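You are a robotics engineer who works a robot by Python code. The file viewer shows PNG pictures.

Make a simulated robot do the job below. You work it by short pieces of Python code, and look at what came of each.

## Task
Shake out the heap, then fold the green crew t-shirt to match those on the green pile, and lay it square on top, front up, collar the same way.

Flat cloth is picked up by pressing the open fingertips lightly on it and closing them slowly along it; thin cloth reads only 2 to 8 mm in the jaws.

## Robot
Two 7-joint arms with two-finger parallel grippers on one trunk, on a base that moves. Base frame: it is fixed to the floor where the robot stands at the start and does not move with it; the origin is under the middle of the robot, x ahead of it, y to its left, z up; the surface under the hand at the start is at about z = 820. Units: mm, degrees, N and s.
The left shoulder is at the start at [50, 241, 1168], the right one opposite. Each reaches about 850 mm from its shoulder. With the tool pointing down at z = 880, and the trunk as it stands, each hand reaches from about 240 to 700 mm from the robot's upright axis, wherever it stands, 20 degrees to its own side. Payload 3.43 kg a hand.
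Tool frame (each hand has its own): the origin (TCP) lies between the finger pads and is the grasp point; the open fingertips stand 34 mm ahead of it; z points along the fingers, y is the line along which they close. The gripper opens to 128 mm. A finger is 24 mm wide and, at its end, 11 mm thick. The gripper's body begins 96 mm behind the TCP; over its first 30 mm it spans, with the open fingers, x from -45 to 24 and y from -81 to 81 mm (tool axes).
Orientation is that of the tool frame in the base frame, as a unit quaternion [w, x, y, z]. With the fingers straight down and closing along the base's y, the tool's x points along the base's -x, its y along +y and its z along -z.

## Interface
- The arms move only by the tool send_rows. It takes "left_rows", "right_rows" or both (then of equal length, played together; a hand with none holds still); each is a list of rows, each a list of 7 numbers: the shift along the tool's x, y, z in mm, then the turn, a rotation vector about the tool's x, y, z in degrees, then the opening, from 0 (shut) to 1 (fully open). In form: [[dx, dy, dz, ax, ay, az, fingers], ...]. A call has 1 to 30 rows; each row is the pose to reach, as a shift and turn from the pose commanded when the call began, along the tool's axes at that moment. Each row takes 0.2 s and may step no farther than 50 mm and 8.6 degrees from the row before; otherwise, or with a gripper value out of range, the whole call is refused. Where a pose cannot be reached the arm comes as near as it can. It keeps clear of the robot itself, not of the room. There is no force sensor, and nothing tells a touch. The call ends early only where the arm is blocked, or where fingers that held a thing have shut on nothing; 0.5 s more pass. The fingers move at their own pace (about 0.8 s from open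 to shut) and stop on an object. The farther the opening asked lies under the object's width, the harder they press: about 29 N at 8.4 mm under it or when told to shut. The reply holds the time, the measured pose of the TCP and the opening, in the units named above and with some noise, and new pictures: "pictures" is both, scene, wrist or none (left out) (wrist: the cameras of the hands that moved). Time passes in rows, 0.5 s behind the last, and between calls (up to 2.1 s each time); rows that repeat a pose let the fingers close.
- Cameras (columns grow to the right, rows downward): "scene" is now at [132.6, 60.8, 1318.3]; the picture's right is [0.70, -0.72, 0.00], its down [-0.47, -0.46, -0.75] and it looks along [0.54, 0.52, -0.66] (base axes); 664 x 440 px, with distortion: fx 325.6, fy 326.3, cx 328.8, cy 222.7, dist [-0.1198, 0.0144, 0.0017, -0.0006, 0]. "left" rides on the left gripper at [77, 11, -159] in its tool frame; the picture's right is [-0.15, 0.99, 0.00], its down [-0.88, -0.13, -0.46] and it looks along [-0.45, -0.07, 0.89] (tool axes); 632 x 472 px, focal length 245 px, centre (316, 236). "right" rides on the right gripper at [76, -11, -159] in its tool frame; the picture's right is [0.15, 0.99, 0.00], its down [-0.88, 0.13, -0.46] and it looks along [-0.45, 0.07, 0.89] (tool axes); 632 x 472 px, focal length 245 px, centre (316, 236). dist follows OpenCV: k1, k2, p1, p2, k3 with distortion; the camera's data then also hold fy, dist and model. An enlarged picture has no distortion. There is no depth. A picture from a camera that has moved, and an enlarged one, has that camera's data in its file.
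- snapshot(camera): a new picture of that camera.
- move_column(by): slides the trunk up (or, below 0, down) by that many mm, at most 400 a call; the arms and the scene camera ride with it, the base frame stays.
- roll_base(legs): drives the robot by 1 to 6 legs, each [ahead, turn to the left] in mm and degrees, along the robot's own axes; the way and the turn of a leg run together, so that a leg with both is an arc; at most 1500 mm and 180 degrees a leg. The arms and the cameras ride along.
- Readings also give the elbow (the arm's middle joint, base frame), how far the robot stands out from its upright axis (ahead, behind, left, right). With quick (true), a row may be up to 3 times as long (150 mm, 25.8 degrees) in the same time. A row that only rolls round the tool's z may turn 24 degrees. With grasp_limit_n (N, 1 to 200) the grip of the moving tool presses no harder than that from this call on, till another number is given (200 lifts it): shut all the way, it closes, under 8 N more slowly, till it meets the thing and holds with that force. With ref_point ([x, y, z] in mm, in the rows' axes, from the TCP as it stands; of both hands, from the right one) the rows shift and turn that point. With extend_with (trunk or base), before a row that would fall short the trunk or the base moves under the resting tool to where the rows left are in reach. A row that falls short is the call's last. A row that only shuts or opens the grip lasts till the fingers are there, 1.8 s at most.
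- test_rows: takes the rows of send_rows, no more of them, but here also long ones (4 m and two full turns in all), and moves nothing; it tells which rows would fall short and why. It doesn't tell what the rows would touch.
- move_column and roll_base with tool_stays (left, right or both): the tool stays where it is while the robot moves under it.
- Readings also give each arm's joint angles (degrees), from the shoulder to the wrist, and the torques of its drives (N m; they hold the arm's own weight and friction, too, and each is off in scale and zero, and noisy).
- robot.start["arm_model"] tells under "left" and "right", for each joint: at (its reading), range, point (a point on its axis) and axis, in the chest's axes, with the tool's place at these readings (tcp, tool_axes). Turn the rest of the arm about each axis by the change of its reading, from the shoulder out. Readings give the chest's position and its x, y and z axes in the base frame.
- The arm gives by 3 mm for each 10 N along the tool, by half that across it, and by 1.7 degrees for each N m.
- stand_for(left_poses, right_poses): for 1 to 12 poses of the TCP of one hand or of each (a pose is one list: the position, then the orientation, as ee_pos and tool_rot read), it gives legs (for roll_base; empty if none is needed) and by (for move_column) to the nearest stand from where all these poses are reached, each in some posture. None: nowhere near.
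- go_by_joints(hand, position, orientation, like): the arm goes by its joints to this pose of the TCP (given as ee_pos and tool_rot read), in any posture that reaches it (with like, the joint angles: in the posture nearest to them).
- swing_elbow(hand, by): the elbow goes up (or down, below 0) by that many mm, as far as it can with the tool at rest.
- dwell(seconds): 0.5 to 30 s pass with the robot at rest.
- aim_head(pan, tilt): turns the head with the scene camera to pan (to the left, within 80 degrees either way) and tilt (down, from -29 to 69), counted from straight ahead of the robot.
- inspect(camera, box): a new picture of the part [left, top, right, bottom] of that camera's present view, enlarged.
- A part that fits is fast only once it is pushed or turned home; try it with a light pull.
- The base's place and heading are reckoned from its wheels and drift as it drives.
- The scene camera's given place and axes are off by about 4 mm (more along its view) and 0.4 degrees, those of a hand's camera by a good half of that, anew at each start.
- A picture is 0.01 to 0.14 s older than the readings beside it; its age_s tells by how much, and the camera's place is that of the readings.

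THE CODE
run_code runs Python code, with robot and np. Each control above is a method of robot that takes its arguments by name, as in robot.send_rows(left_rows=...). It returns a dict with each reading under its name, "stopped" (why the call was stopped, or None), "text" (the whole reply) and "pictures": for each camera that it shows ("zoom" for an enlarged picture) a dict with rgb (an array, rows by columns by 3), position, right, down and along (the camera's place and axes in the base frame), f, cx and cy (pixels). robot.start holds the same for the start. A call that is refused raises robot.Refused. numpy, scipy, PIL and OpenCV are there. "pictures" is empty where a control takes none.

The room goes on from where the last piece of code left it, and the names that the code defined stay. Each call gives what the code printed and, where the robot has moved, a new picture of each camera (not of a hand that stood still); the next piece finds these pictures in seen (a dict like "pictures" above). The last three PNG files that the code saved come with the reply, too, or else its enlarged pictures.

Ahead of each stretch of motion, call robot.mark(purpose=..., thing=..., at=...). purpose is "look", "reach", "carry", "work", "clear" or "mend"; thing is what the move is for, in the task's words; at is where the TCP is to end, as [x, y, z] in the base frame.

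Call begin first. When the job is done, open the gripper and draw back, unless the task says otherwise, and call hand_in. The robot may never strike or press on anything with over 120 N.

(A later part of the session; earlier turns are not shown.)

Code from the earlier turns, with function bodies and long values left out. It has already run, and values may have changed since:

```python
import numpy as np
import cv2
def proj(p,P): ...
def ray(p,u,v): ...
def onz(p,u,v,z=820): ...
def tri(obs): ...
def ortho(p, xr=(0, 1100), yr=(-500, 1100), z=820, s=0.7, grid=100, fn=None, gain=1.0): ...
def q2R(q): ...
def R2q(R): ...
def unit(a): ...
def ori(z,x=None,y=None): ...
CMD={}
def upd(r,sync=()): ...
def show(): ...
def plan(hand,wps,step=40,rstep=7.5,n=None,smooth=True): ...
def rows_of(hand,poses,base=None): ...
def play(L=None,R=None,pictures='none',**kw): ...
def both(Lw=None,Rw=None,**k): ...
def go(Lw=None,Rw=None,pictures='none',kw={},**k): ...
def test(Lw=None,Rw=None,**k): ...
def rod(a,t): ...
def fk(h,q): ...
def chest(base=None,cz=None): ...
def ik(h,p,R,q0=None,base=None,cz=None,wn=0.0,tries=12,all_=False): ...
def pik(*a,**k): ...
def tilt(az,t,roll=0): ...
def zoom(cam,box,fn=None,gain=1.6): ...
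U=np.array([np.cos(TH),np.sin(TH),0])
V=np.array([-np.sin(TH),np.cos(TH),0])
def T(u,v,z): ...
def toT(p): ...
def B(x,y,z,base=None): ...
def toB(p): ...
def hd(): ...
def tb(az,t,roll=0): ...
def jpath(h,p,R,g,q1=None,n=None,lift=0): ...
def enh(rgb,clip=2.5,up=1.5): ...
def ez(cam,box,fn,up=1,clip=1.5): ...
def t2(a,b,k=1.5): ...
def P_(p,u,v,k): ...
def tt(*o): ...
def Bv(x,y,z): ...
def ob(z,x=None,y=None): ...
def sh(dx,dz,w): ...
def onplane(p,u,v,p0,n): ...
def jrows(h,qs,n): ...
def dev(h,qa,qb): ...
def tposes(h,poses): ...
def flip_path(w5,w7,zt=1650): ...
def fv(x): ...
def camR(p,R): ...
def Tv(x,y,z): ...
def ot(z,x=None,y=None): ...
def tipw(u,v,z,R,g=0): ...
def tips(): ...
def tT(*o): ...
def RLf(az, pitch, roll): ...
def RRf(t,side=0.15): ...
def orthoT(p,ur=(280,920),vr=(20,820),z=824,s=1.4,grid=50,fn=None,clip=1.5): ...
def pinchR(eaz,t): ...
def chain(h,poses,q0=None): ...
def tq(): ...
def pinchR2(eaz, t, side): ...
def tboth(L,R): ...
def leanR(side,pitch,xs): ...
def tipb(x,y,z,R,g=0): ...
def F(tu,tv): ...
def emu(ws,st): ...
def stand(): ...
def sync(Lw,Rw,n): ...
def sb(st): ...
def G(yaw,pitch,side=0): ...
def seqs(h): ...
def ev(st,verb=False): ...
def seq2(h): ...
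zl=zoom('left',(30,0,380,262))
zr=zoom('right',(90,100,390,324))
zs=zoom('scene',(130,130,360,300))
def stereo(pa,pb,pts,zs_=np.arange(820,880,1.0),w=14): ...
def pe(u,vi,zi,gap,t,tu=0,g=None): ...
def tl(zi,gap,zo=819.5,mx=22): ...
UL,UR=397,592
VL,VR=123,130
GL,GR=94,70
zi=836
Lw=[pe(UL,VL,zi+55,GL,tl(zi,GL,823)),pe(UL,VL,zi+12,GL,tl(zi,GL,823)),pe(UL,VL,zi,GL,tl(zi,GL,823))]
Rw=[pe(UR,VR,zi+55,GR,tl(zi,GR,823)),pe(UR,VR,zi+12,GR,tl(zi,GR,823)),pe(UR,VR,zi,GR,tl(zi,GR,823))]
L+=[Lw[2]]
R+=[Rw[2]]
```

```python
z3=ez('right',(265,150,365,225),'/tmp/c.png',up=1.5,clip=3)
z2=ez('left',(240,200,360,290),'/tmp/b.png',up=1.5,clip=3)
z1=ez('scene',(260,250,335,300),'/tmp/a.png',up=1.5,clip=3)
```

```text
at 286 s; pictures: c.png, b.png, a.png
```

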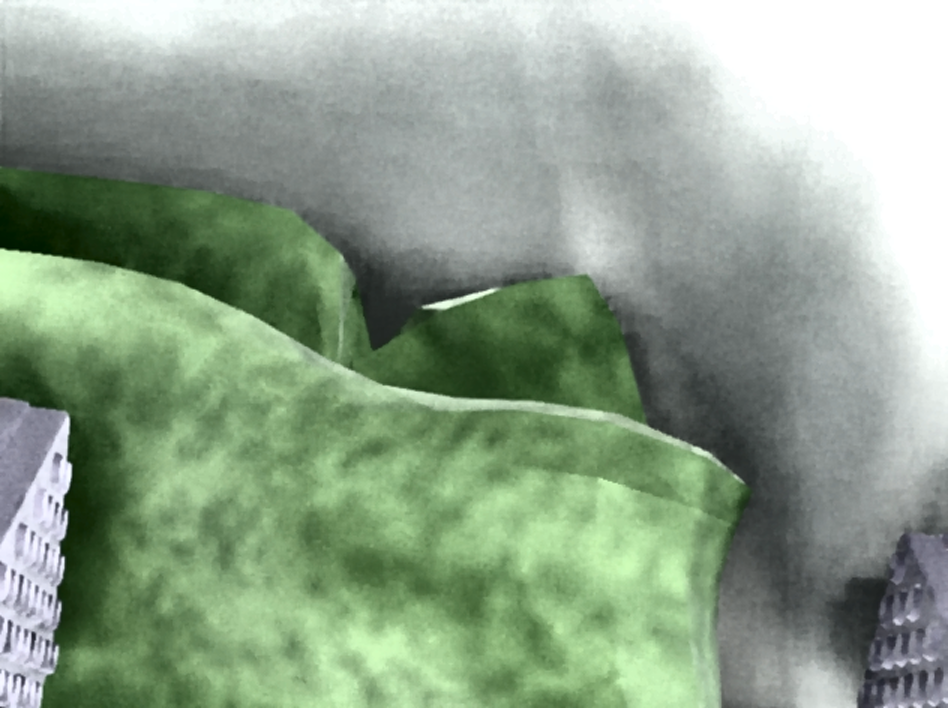

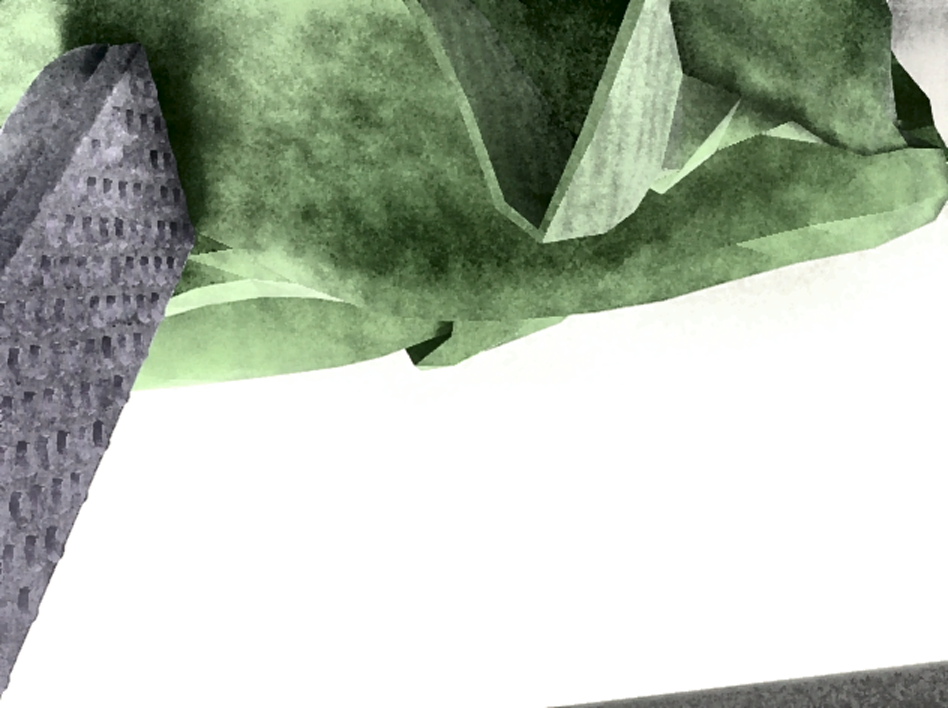

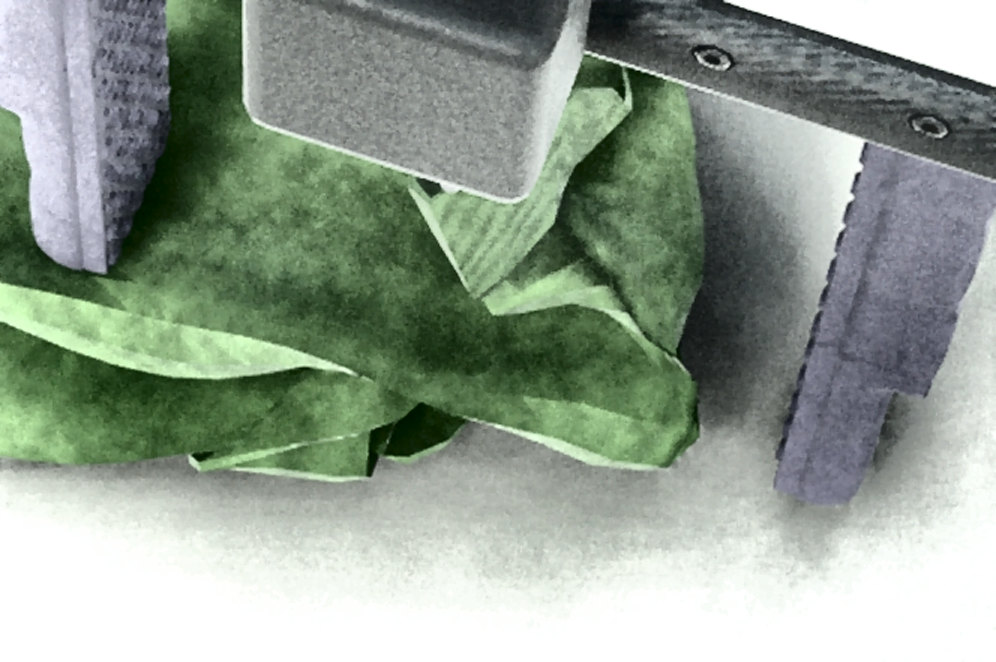

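```python
VL,VR=128,136;GL,GR=98,76;zi=830;zo=818.0
L=[pe(UL,VL,zi,GL,tl(zi,GL,zo))];R=[pe(UR,VR,zi,GR,tl(zi,GR,zo))]
robot.mark(purpose='work',thing='pinch all layers of the folded green crew t-shirt',at=list(L[-1][0].round()))
r=play(L,R);show();print(tips(),tq())
print([toT(CMD[h][0]+CMD[h][1].apply([0,0,34])).round(1) for h in('left','right')])
```

```text
left [372.4 156.2 860.2] cmd [372.3 157.1 858.4] z [-0.02  0.11 -0.99] x [0.98 0.21 0.  ] w 98.0 q [  78.   19. -100.  103. -107.   85.   71.] el [208.0, 372.0, 1155.0]
right [559.1 215.2 859.2] cmd [559.2 215.7 858.4] z [-0.03  0.14 -0.99] x [ 0.98  0.21 -0.  ] w 76.2 q [ 76.  -3. -90.  41. -96.  73.  60.] el [461.0, -93.0, 1147.0]
base [57.1, -72.5, 27.8] chest [56.6, -74.5, 1222.4] out [670.0, 280.0, 380.0, 300.0] trav [-394.0, 7.0] head [0.0, 55.9] t 287.1 stopped None
[array([396.9,  78.3, 826.4]), array([591.8,  98. , 825.5])] (array([13.73,  0.5 ,  6.42, -0.4 , -0.04,  0.31, -0.19]), array([14.14, -2.29,  3.81,  1.56,  0.31, -0.21, -0.09]))
[array([397. ,  79.3, 824.6]), array([592. ,  98.4, 824.8])]
at 287 s; pictures: scene, right, left
```

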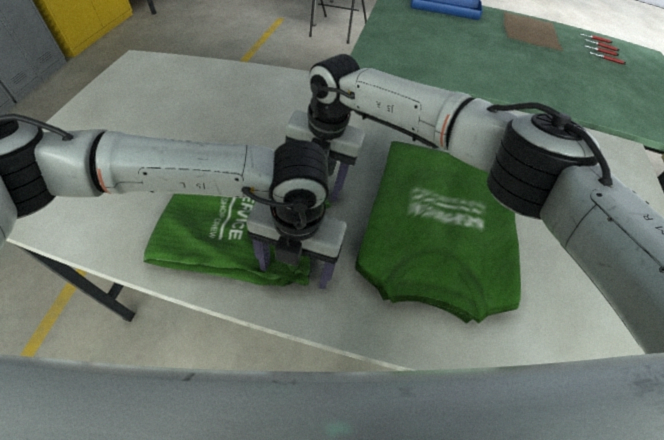

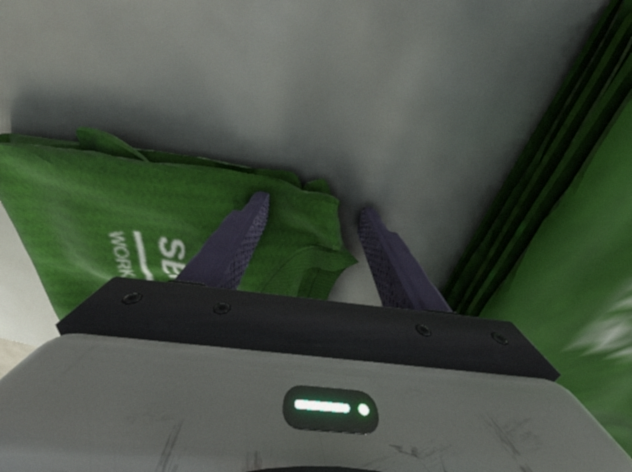

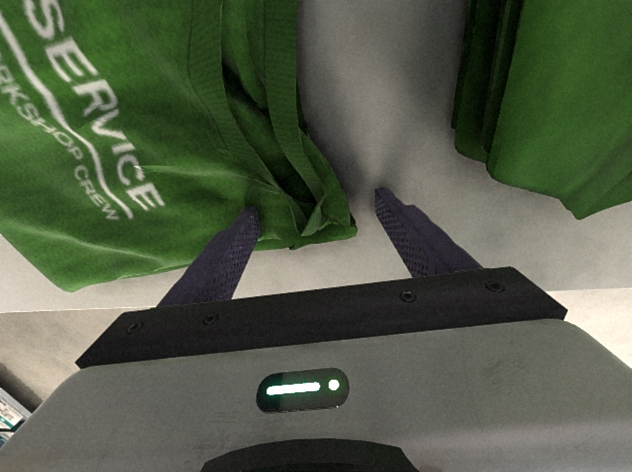

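```python
n=9
L=[pe(UL,VL,830,g,tl(830,g,818.5)) for g in np.linspace(GL,34,n+1)[1:]]
R=[pe(UR,VR,829.5,g,tl(829.5,g,818.0)) for g in np.linspace(GR,34,n+1)[1:]]
if tboth(L,R):
    r=play(L,R);show();print(tips(),tq())
    print([toT(CMD[h][0]+CMD[h][1].apply([0,0,34])).round(1) for h in('left','right')])
    z1=ez('scene',(240,235,335,305),'/tmp/a.png',up=1.5,clip=3)
    z2=ez('left',(230,130,400,270),'/tmp/b.png',up=1.4,clip=3)
    z3=ez('right',(230,130,400,270),'/tmp/c.png',up=1.4,clip=3)
```

```text
every row is in reach
left [366.6 182.8 859.8] cmd [366.6 183.8 858.5] z [-0.05  0.24 -0.97] x [0.98 0.21 0.  ] w 33.4 q [  79.   18. -103.  102. -108.   90.   72.] el [215.0, 366.0, 1161.0]
right [555.5 231.9 858.7] cmd [555.6 232.5 858. ] z [-0.05  0.25 -0.97] x [ 0.98  0.21 -0.  ] w 33.9 q [ 74.  -1. -87.  44. -96.  68.  59.] el [467.0, -105.0, 1139.0]
base [57.1, -72.5, 27.8] chest [56.6, -74.5, 1222.4] out [670.0, 280.0, 370.0, 290.0] trav [-394.0, 7.0] head [0.0, 55.9] t 289.4 stopped None
[array([396.8, 110.4, 826.9]), array([591.7, 119. , 825.8])] (array([15.01,  0.78,  6.45, -0.78, -0.18,  0.44, -0.15]), array([13.29, -2.11,  4.02,  1.72,  0.35, -0.42, -0.11]))
[array([397. , 111.6, 825.7]), array([592. , 119.6, 825.2])]
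at 291 s; pictures: scene, right, left, a.png, b.png, c.png
```

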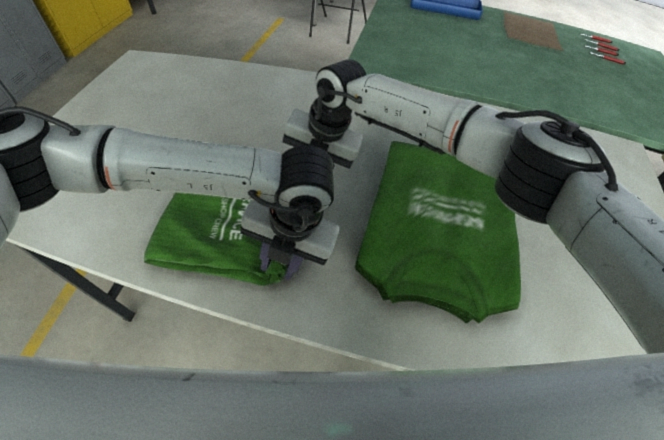

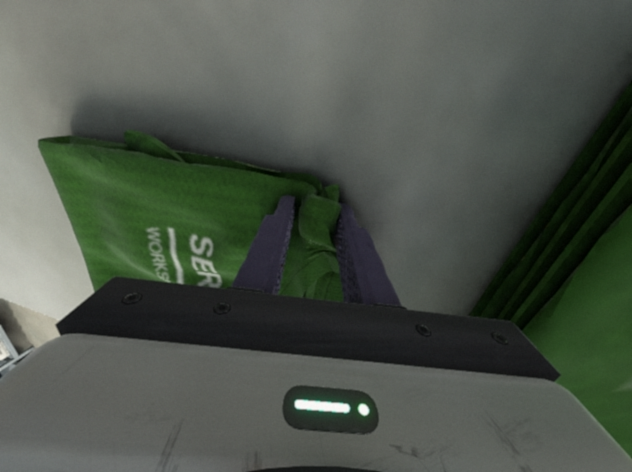

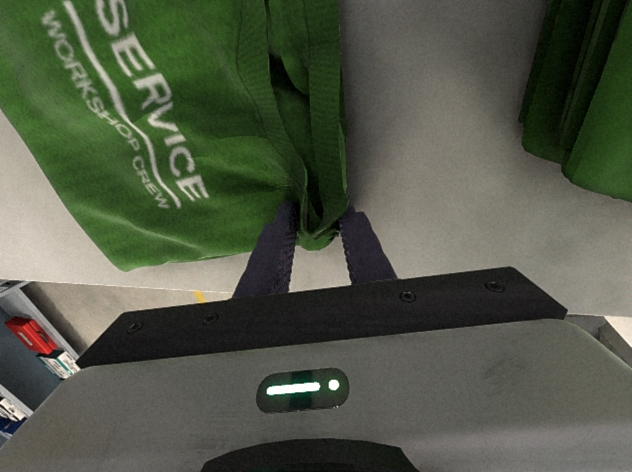

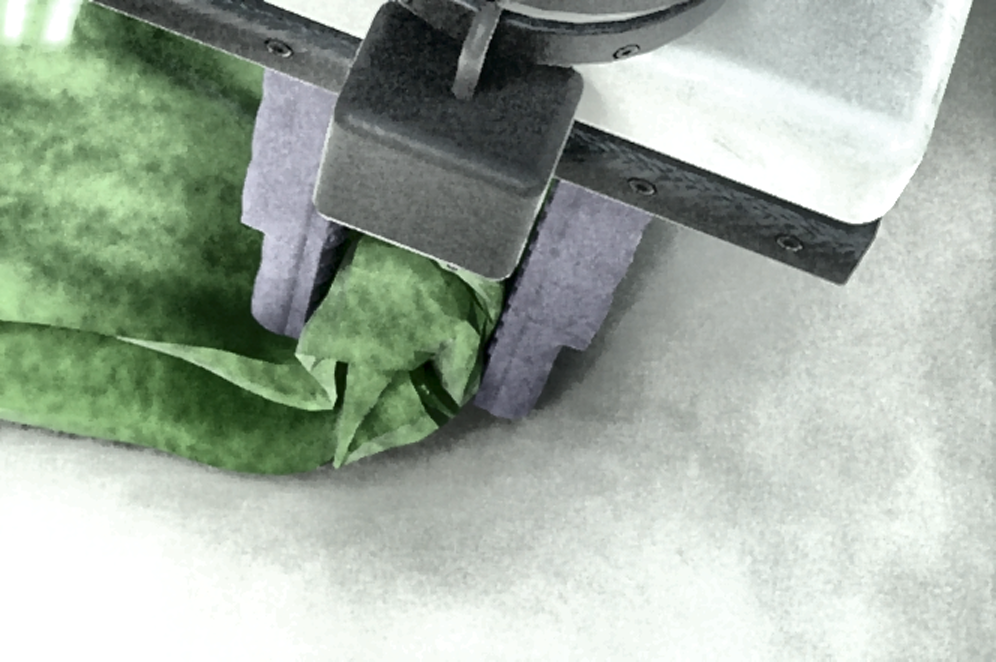

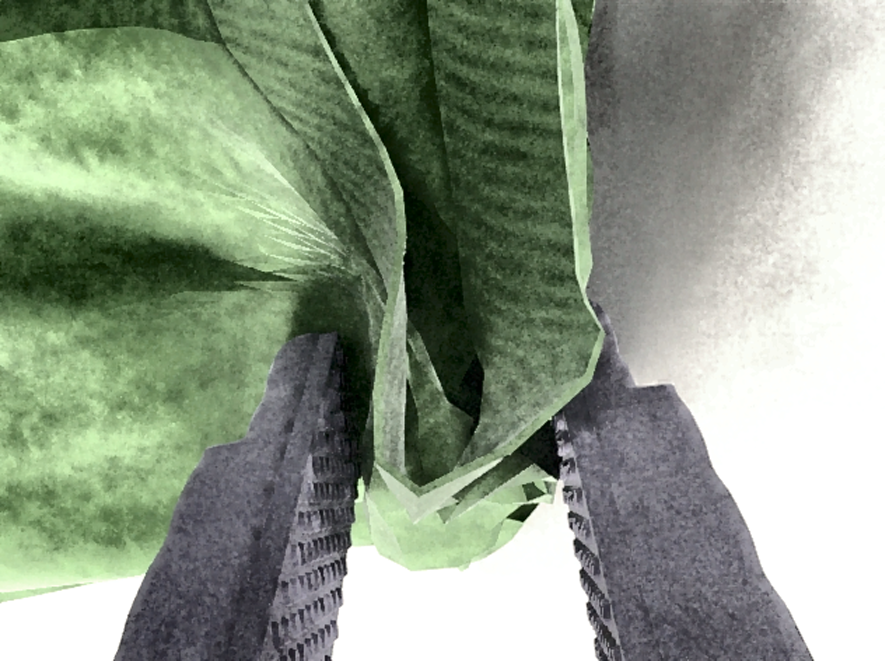

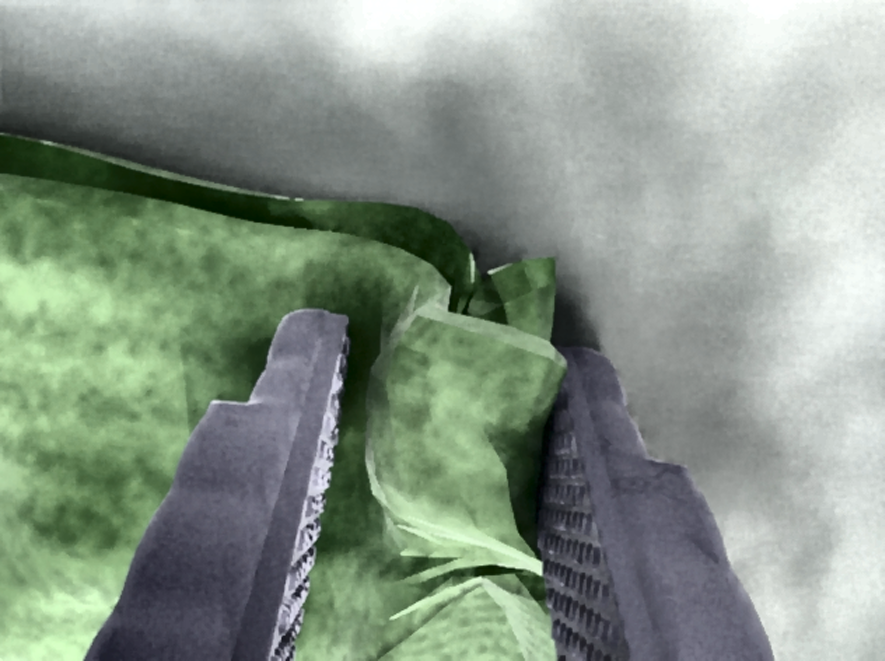

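```python
gs=[28,22,16,12,11]
L=[pe(UL,VL,829.5,g,min(19,tl(829.5,g,818.5)),g=(g/128 if g>12 else 0)) for g in gs]
R=[pe(UR,VR,829,g,min(19,tl(829,g,818.0)),g=(g/128 if g>12 else 0)) for g in gs]
r=play(L,R);show();print(tips(),tq())
z1=ez('scene',(240,235,335,305),'/tmp/a.png',up=1.5,clip=3)
z2=ez('left',(230,130,400,270),'/tmp/b.png',up=1.4,clip=3)
z3=ez('right',(230,130,400,270),'/tmp/c.png',up=1.4,clip=3)
```

```text
left [365.  193.5 862.8] cmd [364.8 192.5 859.9] z [-0.07  0.33 -0.94] x [0.98 0.21 0.01] w 12.2 q [  80.   16. -104.  101. -109.   94.   74.] el [222.0, 359.0, 1165.0]
right [552.9 242.  861.7] cmd [553.7 241.2 859.4] z [-0.07  0.32 -0.95] x [0.98 0.21 0.  ] w 10.4 q [ 73.   1. -86.  47. -95.  65.  59.] el [470.0, -112.0, 1135.0]
base [57.1, -72.5, 27.8] chest [56.2, -74.6, 1222.5] out [670.0, 280.0, 360.0, 290.0] trav [-394.0, 7.0] head [0.0, 55.9] t 293.1 stopped None
[array([397.6, 124. , 830.7]), array([591.4, 131.8, 829.5])] (array([12.56, -0.75,  5.71,  0.4 ,  0.66, -0.4 , -0.14]), array([12.73, -1.49,  3.68,  1.58,  0.04, -0.36, -0.1 ]))
at 295 s; pictures: scene, right, left, a.png, b.png, c.png
```

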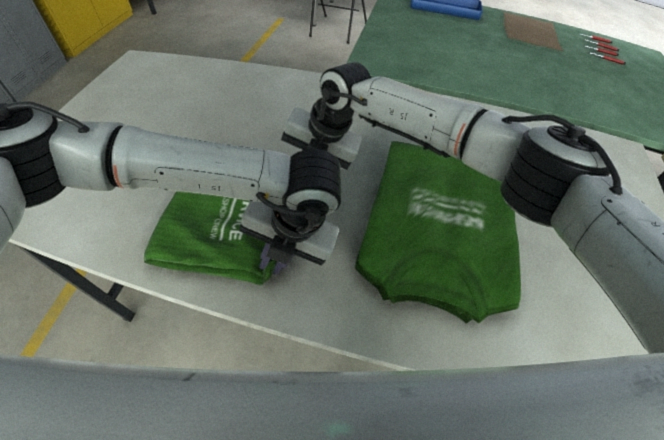

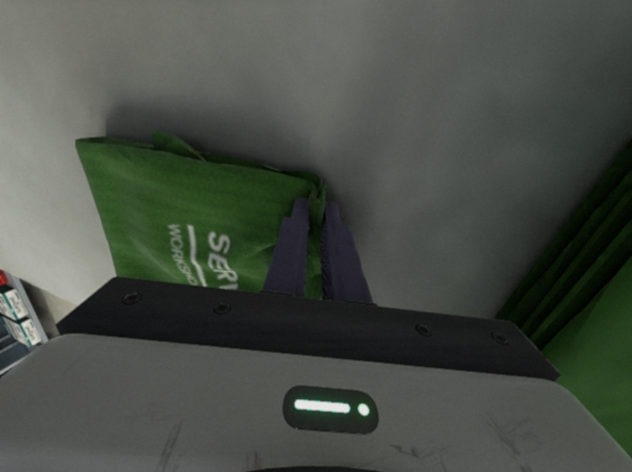

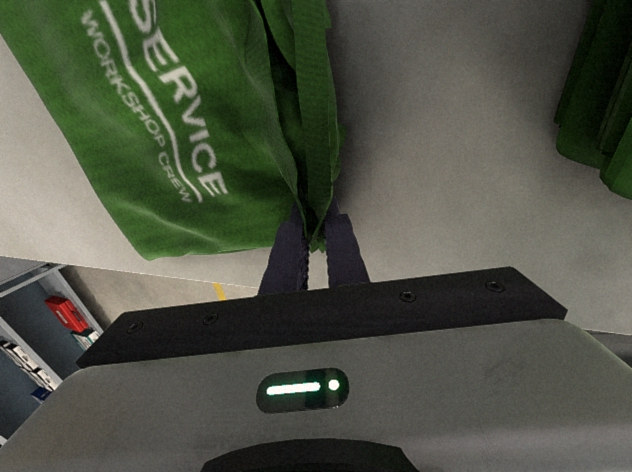

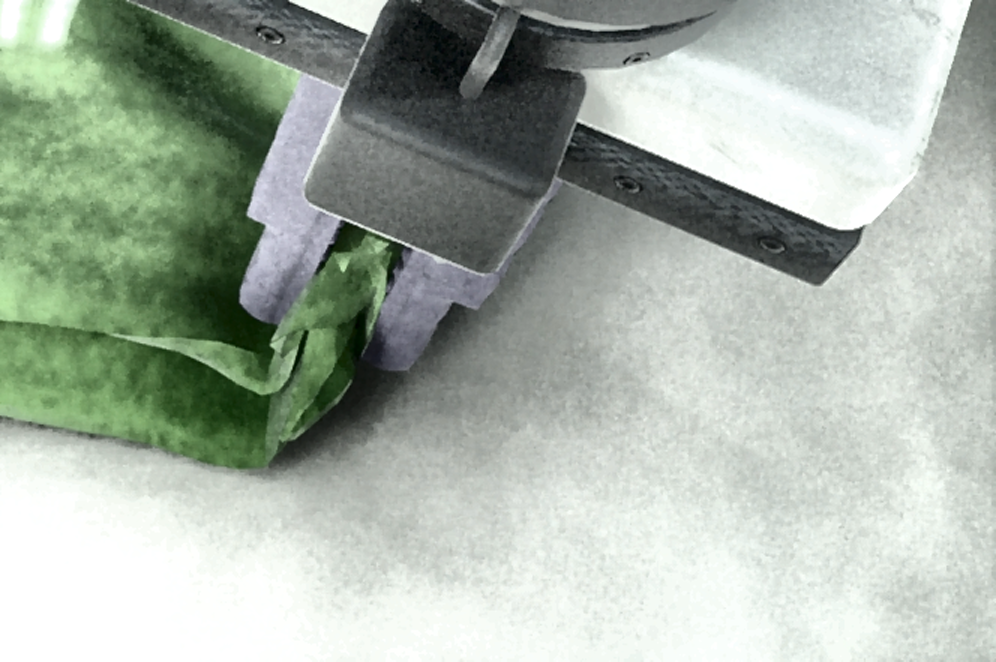

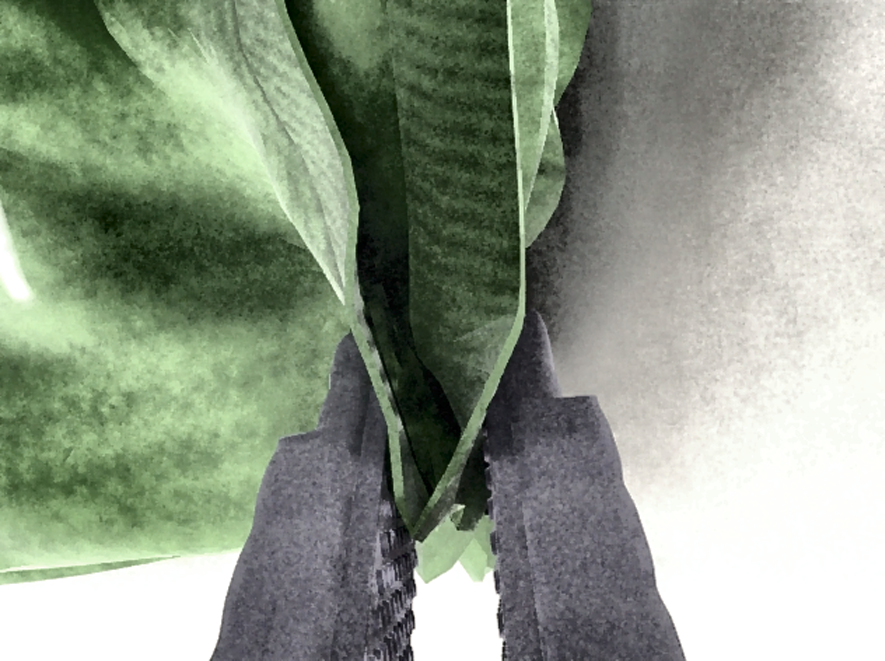

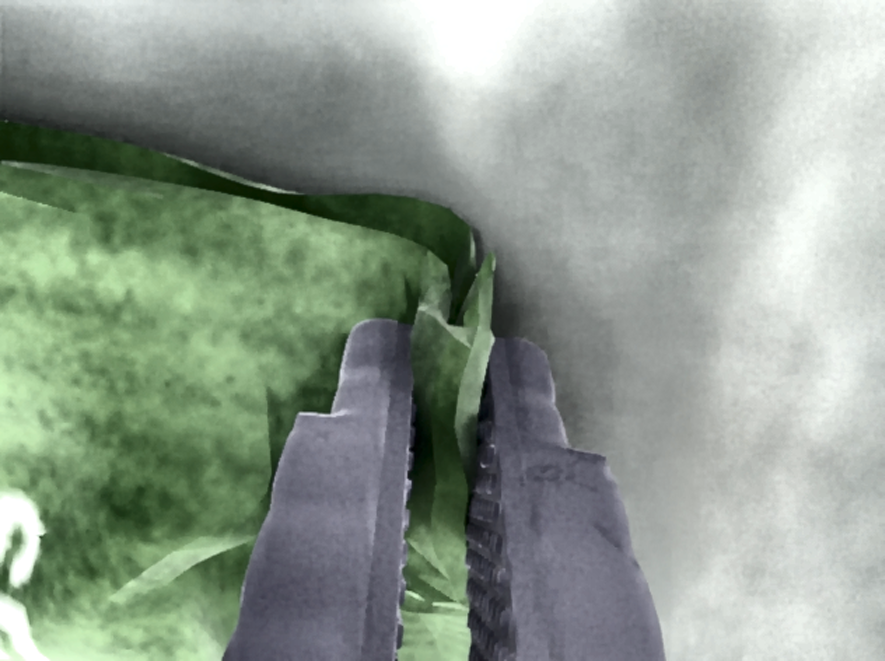

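```python
Lw=[tipw(397,128,860,F(0,20),0),tipw(397,146,915,F(0,23),0)]
Rw=[tipw(592,136,860,F(1,21),0),tipw(592,154,915,F(2,25),0)]
L,R=sync(Lw,Rw,5)
if tboth(L,R):
    robot.mark(purpose='carry',thing='folded green crew t-shirt onto the green pile',at=list(T(480,-62,920).round()))
    r=play(L,R);show();print(tips(),tq())
    z1=ez('scene',(130,160,340,300),'/tmp/a.png',up=1.5,clip=3)
    z2=ez('left',(200,60,460,290),'/tmp/b.png',up=1.4,clip=3)
    z3=ez('right',(200,100,440,280),'/tmp/c.png',up=1.4,clip=3)
```

```text
every row is in reach
left [360.2 213.2 946.7] cmd [360.4 213.  946.3] z [-0.08  0.38 -0.92] x [ 0.98  0.21 -0.  ] w 11.7 q [  92.   18. -103.  106.  -98.  100.   73.] el [221.0, 369.0, 1229.0]
right [548.1 260.7 945.7] cmd [548.4 260.4 945.8] z [-0.05  0.42 -0.91] x [0.98 0.19 0.03] w 9.8 q [ 79.   6. -83.  58. -94.  65.  67.] el [488.0, -131.0, 1167.0]
base [57.0, -72.5, 27.8] chest [57.0, -74.1, 1222.4] out [660.0, 280.0, 370.0, 320.0] trav [-394.0, 7.0] head [0.0, 55.9] t 298.7 stopped None
[array([396.8, 146.3, 915.4]), array([591.8, 154.4, 914.9])] (array([16.21,  0.1 ,  8.36, -0.95, -0.03,  0.63, -0.12]), array([14.93, -0.44,  5.21,  1.85,  0.32, -0.73, -0.13]))
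at 300 s; pictures: scene, right, left, a.png, b.png, c.png
```

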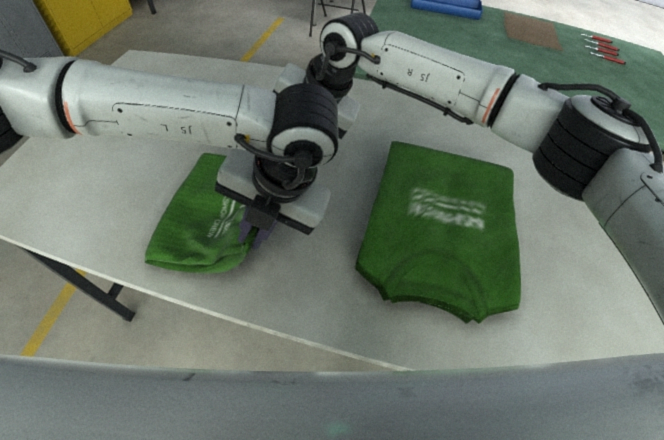

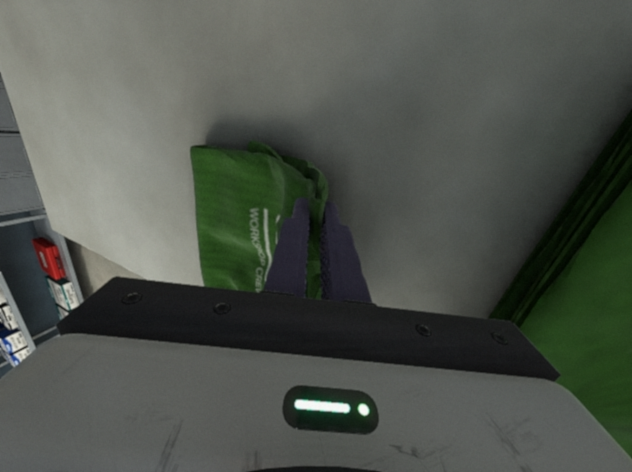

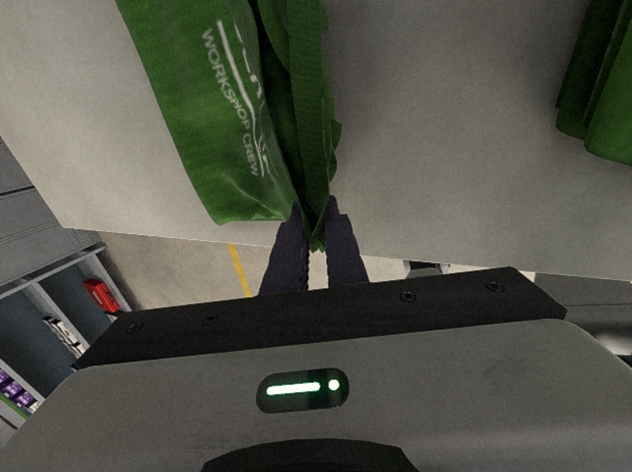

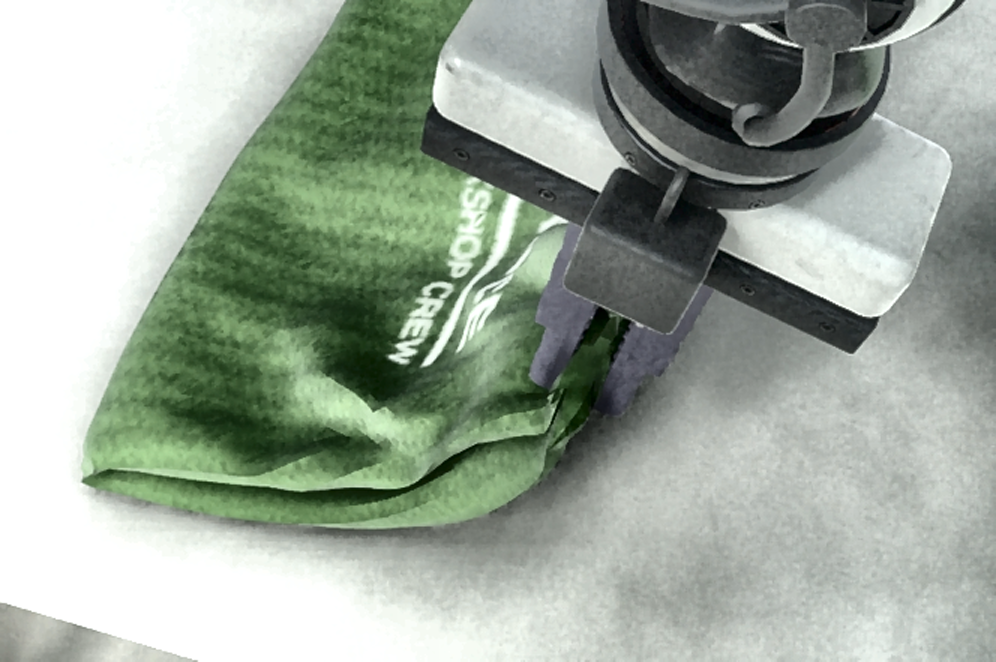

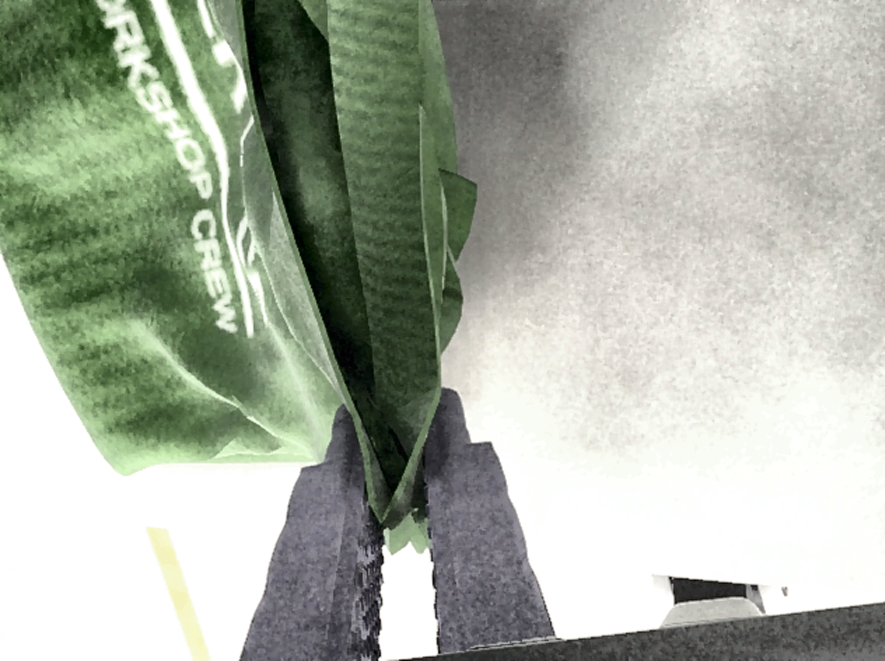

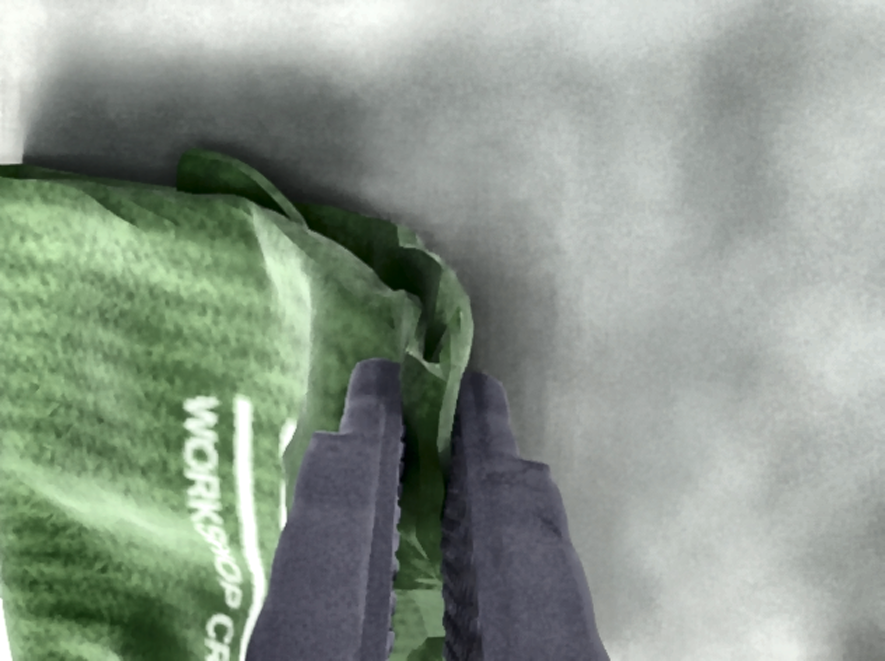

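```python
def pair(u,v,z,yaw,pitch,w=195,g=0,dz=0,sl=0,sr=0):
    a=np.radians(yaw);d=np.array([np.cos(a),-np.sin(a)])*w/2
    return tipw(u-d[0],v-d[1],z+dz,G(yaw,pitch,sl),g),tipw(u+d[0],v+d[1],z-dz,G(yaw,pitch,sr),g)
def pairs(l): 
    o=[pair(*a) if not isinstance(a,dict) else pair(**a) for a in l];return [a for a,b in o],[b for a,b in o]
Lw,Rw=pairs([(494,185,990,0,27),(497,208,1075,1,31),(510,195,1135,8,35),(535,150,1162,24,38),(560,90,1168,45,42)])
L,R=sync(Lw,Rw,16);print(len(L))
if tboth(L,R):
    r=play(L,R);show();print(tips(),tq())
    z1=ez('scene',(100,0,500,330),'/tmp/a.png',up=1.5,clip=3)
```

```text
16
every row is in reach
left [ 434.   239.3 1193.2] cmd [ 434.5  239.2 1193.3] z [ 0.37  0.57 -0.74] x [ 0.84 -0.55  0.  ] w 11.3 q [ 135.   16. -110.  108.  -89.   90.   23.] el [151.0, 323.0, 1433.0]
right [ 598.1  133.7 1192.8] cmd [ 598.2  133.3 1193.3] z [ 0.36  0.56 -0.74] x [ 0.84 -0.54 -0.  ] w 9.5 q [  99.   35.  -75.   99. -104.   74.  128.] el [520.0, -284.0, 1271.0]
base [57.0, -72.4, 27.8] chest [57.0, -73.8, 1222.7] out [610.0, 280.0, 370.0, 470.0] trav [-394.0, 7.0] head [0.0, 55.9] t 303.6 stopped None
[array([ 490.8,  159.2, 1168.1]), array([ 628.8,   21.4, 1167.5])] (array([14.11,  1.83,  6.12, -5.42, -1.01,  0.46, -0.15]), array([12.5 , -0.54,  6.89, -0.78, -0.37, -0.7 ,  0.08]))
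at 304 s; pictures: scene, right, left, a.png
```

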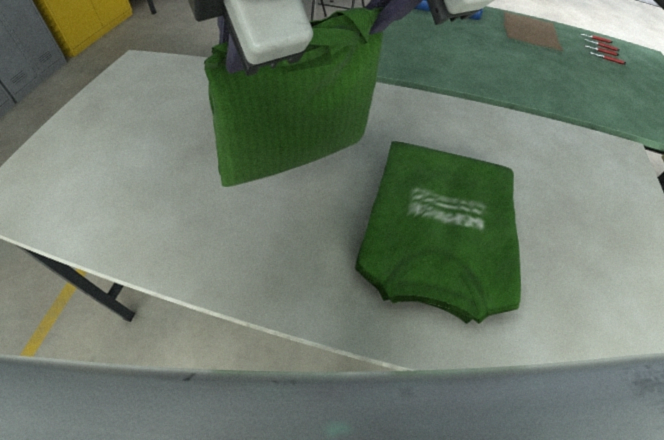

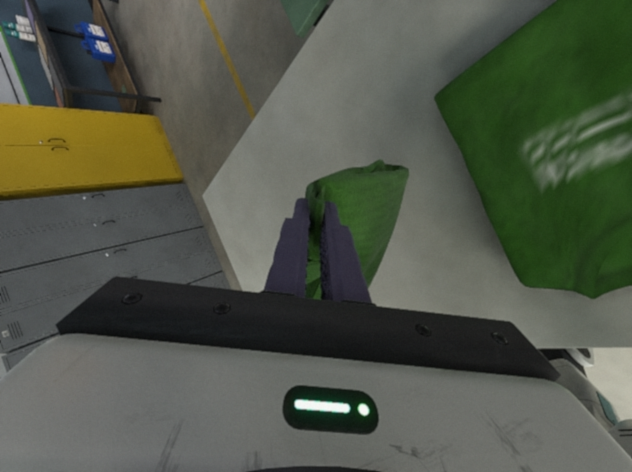

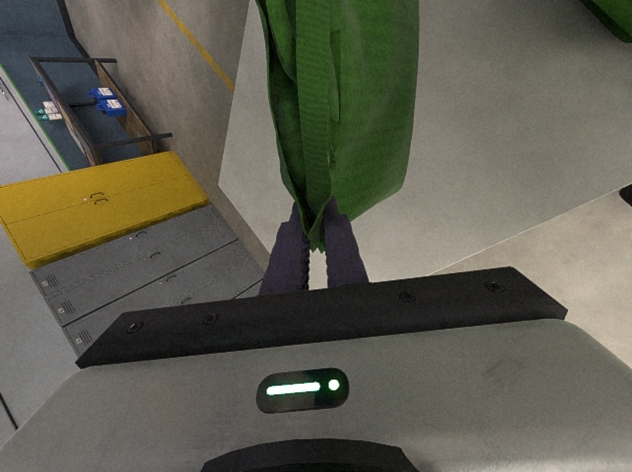

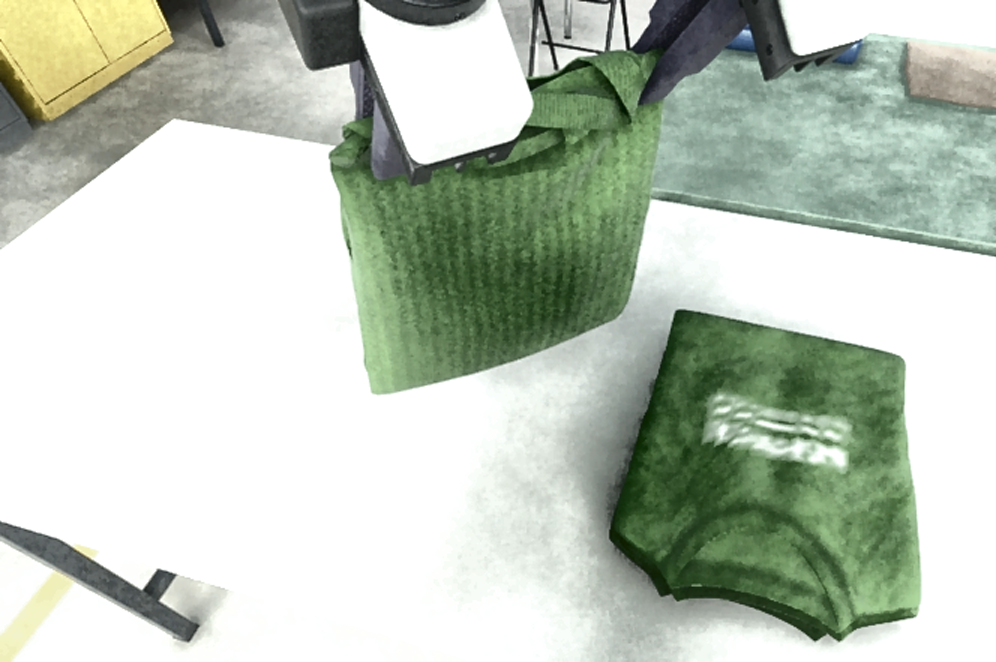

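```python
X1=tT((seen['scene'],223,186),(seen['left'],403,188));X2=tT((seen['scene'],362,139),(seen['right'],408,169))
if min(X1[2],X2[2])>890:
    r=robot.roll_base(legs=[[-70,-19]]);upd(r,('left','right'));show();print(stand(),tips())
```

```text
[475. 222. 934.] [2.2 2.2]
[656.  24. 932.] [2.4 2.4]
left [ 450.9   77.3 1193.7] cmd [ 450.9   77.3 1193.7] z [ 0.53  0.41 -0.74] x [ 0.62 -0.79 -0.  ] w 11.2 q [ 135.   16. -109.  108.  -89.   90.   23.] el [211.0, 251.0, 1433.0]
right [ 571.2  -76.2 1193.2] cmd [ 571.2  -76.2 1193.2] z [ 0.53  0.41 -0.74] x [ 0.61 -0.79 -0.  ] w 9.4 q [  99.   34.  -75.   99. -104.   75.  128.] el [361.0, -444.0, 1271.0]
base [-9.5, -98.2, 8.7] chest [-8.3, -95.5, 1222.7] out [610.0, 280.0, 370.0, 470.0] trav [-394.0, 7.0] head [0.0, 55.9] t 307.8 stopped None
(np.float64(-29.9), np.float64(-94.0), -3.4) [array([ 477.5,   -9. , 1168.4]), array([ 563. , -184.3, 1167.9])]
at 308 s; pictures: scene, right, left
```

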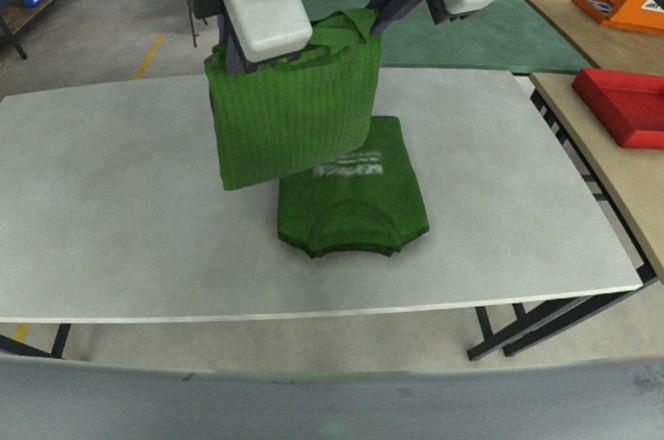

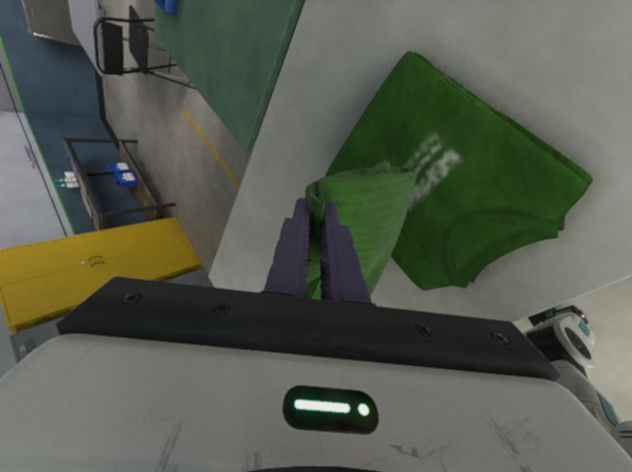

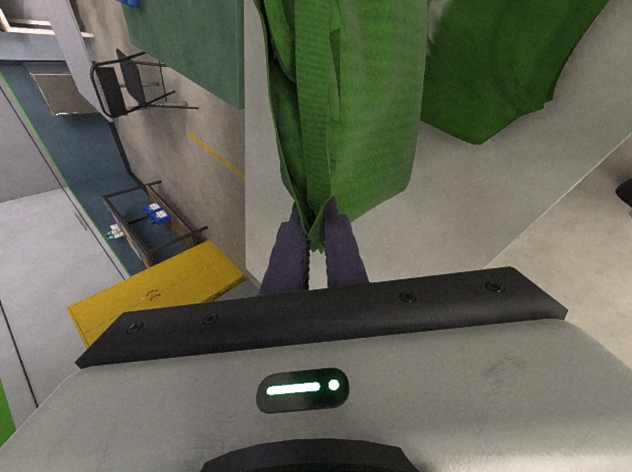

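```python
zs=zoom('scene',(250,95,460,275),'/tmp/a.png');zr=zoom('right',(310,30,620,310),'/tmp/b.png');zl=zoom('left',(400,0,632,173))
pr=seen['right']
A=orthoT(zs,(330,800),(-360,40),z=870,s=1.6,fn='/tmp/a.png');Bq=orthoT(zr,(330,800),(-360,40),z=870,s=1.6,fn='/tmp/b.png');C=orthoT(zl,(330,800),(-360,40),z=870,s=1.6,fn='/tmp/c.png')
```

```text
at 311 s; pictures: a.png, b.png, c.png
```

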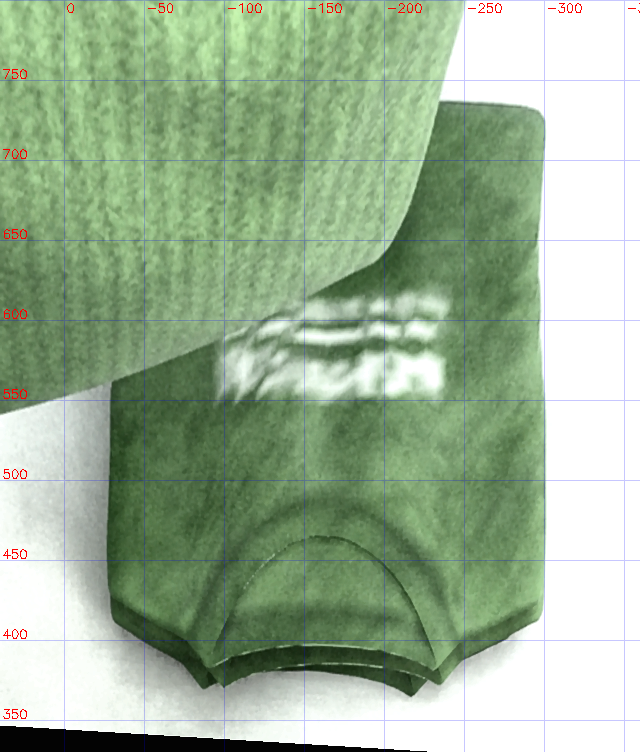

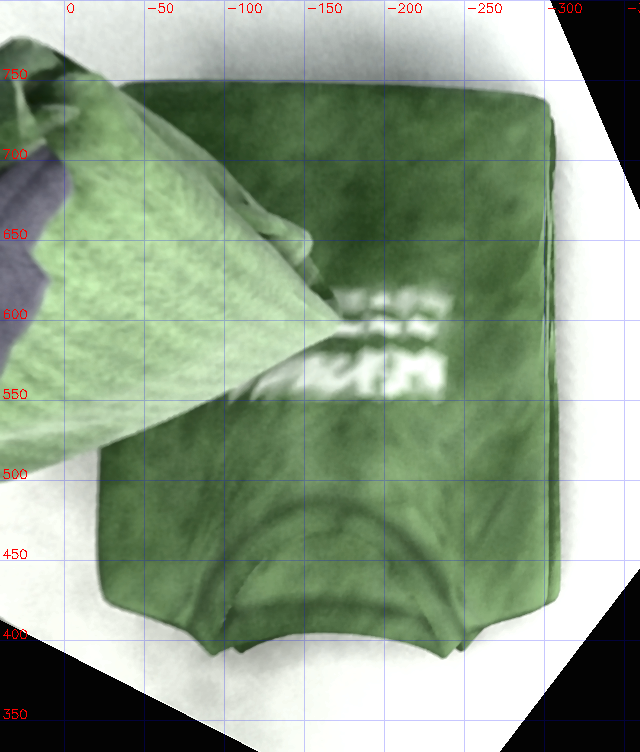

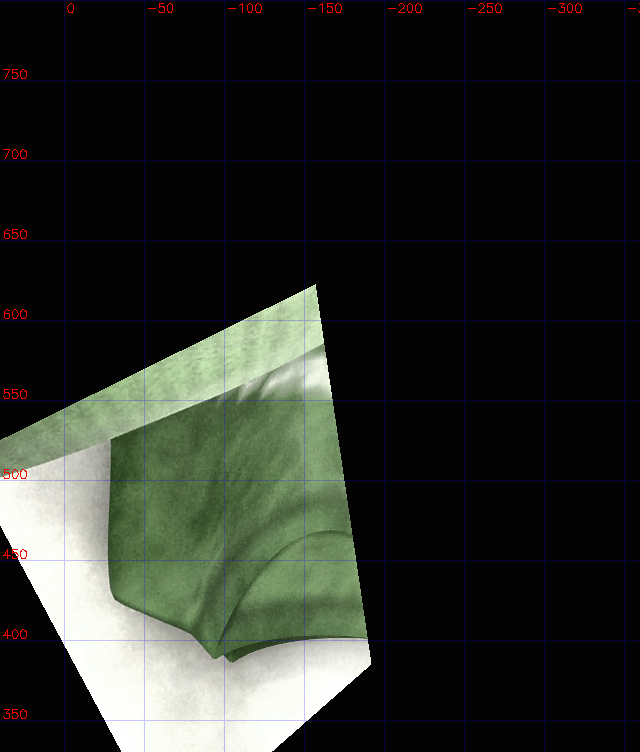

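```python
Lw,Rw=pairs([(620,-140,1160,78,46),(700,-170,1142,88,50),(742,-177,1120,91,52)])
L,R=sync(Lw,Rw,10);print(len(L))
Lw2,Rw2=pairs([(700,-176,1082,91,52),(652,-174,1045,91,50),(603,-172,997,91,46),(556,-169,945,91,41),(528,-167,910,91,37),(514,-166,888,91,35)])
if tboth(L+Lw2,R+Rw2):
    r=play(L,R);show();print(tips(),tq())
    z1=ez('scene',(230,0,460,280),'/tmp/a.png',up=1.5,clip=3)
```

```text
10
every row is in reach
left [ 717.7   73.1 1140.3] cmd [ 717.6   73.  1140.9] z [ 0.77  0.15 -0.62] x [ 0.19 -0.98 -0.  ] w 11.1 q [ 110.    6. -116.   61. -109.   54.  -20.] el [293.0, 211.0, 1323.0]
right [ 756.4 -118.2 1141. ] cmd [ 755.1 -118.4 1140.9] z [ 0.77  0.15 -0.62] x [ 0.19 -0.98 -0.  ] w 9.4 q [  92.   22.  -81.   68. -129.   62.  139.] el [383.0, -381.0, 1238.0]
base [-9.6, -98.3, 8.6] chest [-8.1, -95.1, 1223.1] out [790.0, 280.0, 330.0, 410.0] trav [-394.0, 7.0] head [0.0, 55.9] t 315.4 stopped None
[array([ 743.8,  -79.4, 1119.3]), array([ 741.5, -274.6, 1120. ])] (array([20.5 ,  0.74,  6.33, -5.1 , -1.27, -0.26, -0.19]), array([15.71, -0.2 ,  6.31,  0.64, -0.69, -0.8 ,  0.04]))
at 316 s; pictures: scene, right, left, a.png
```

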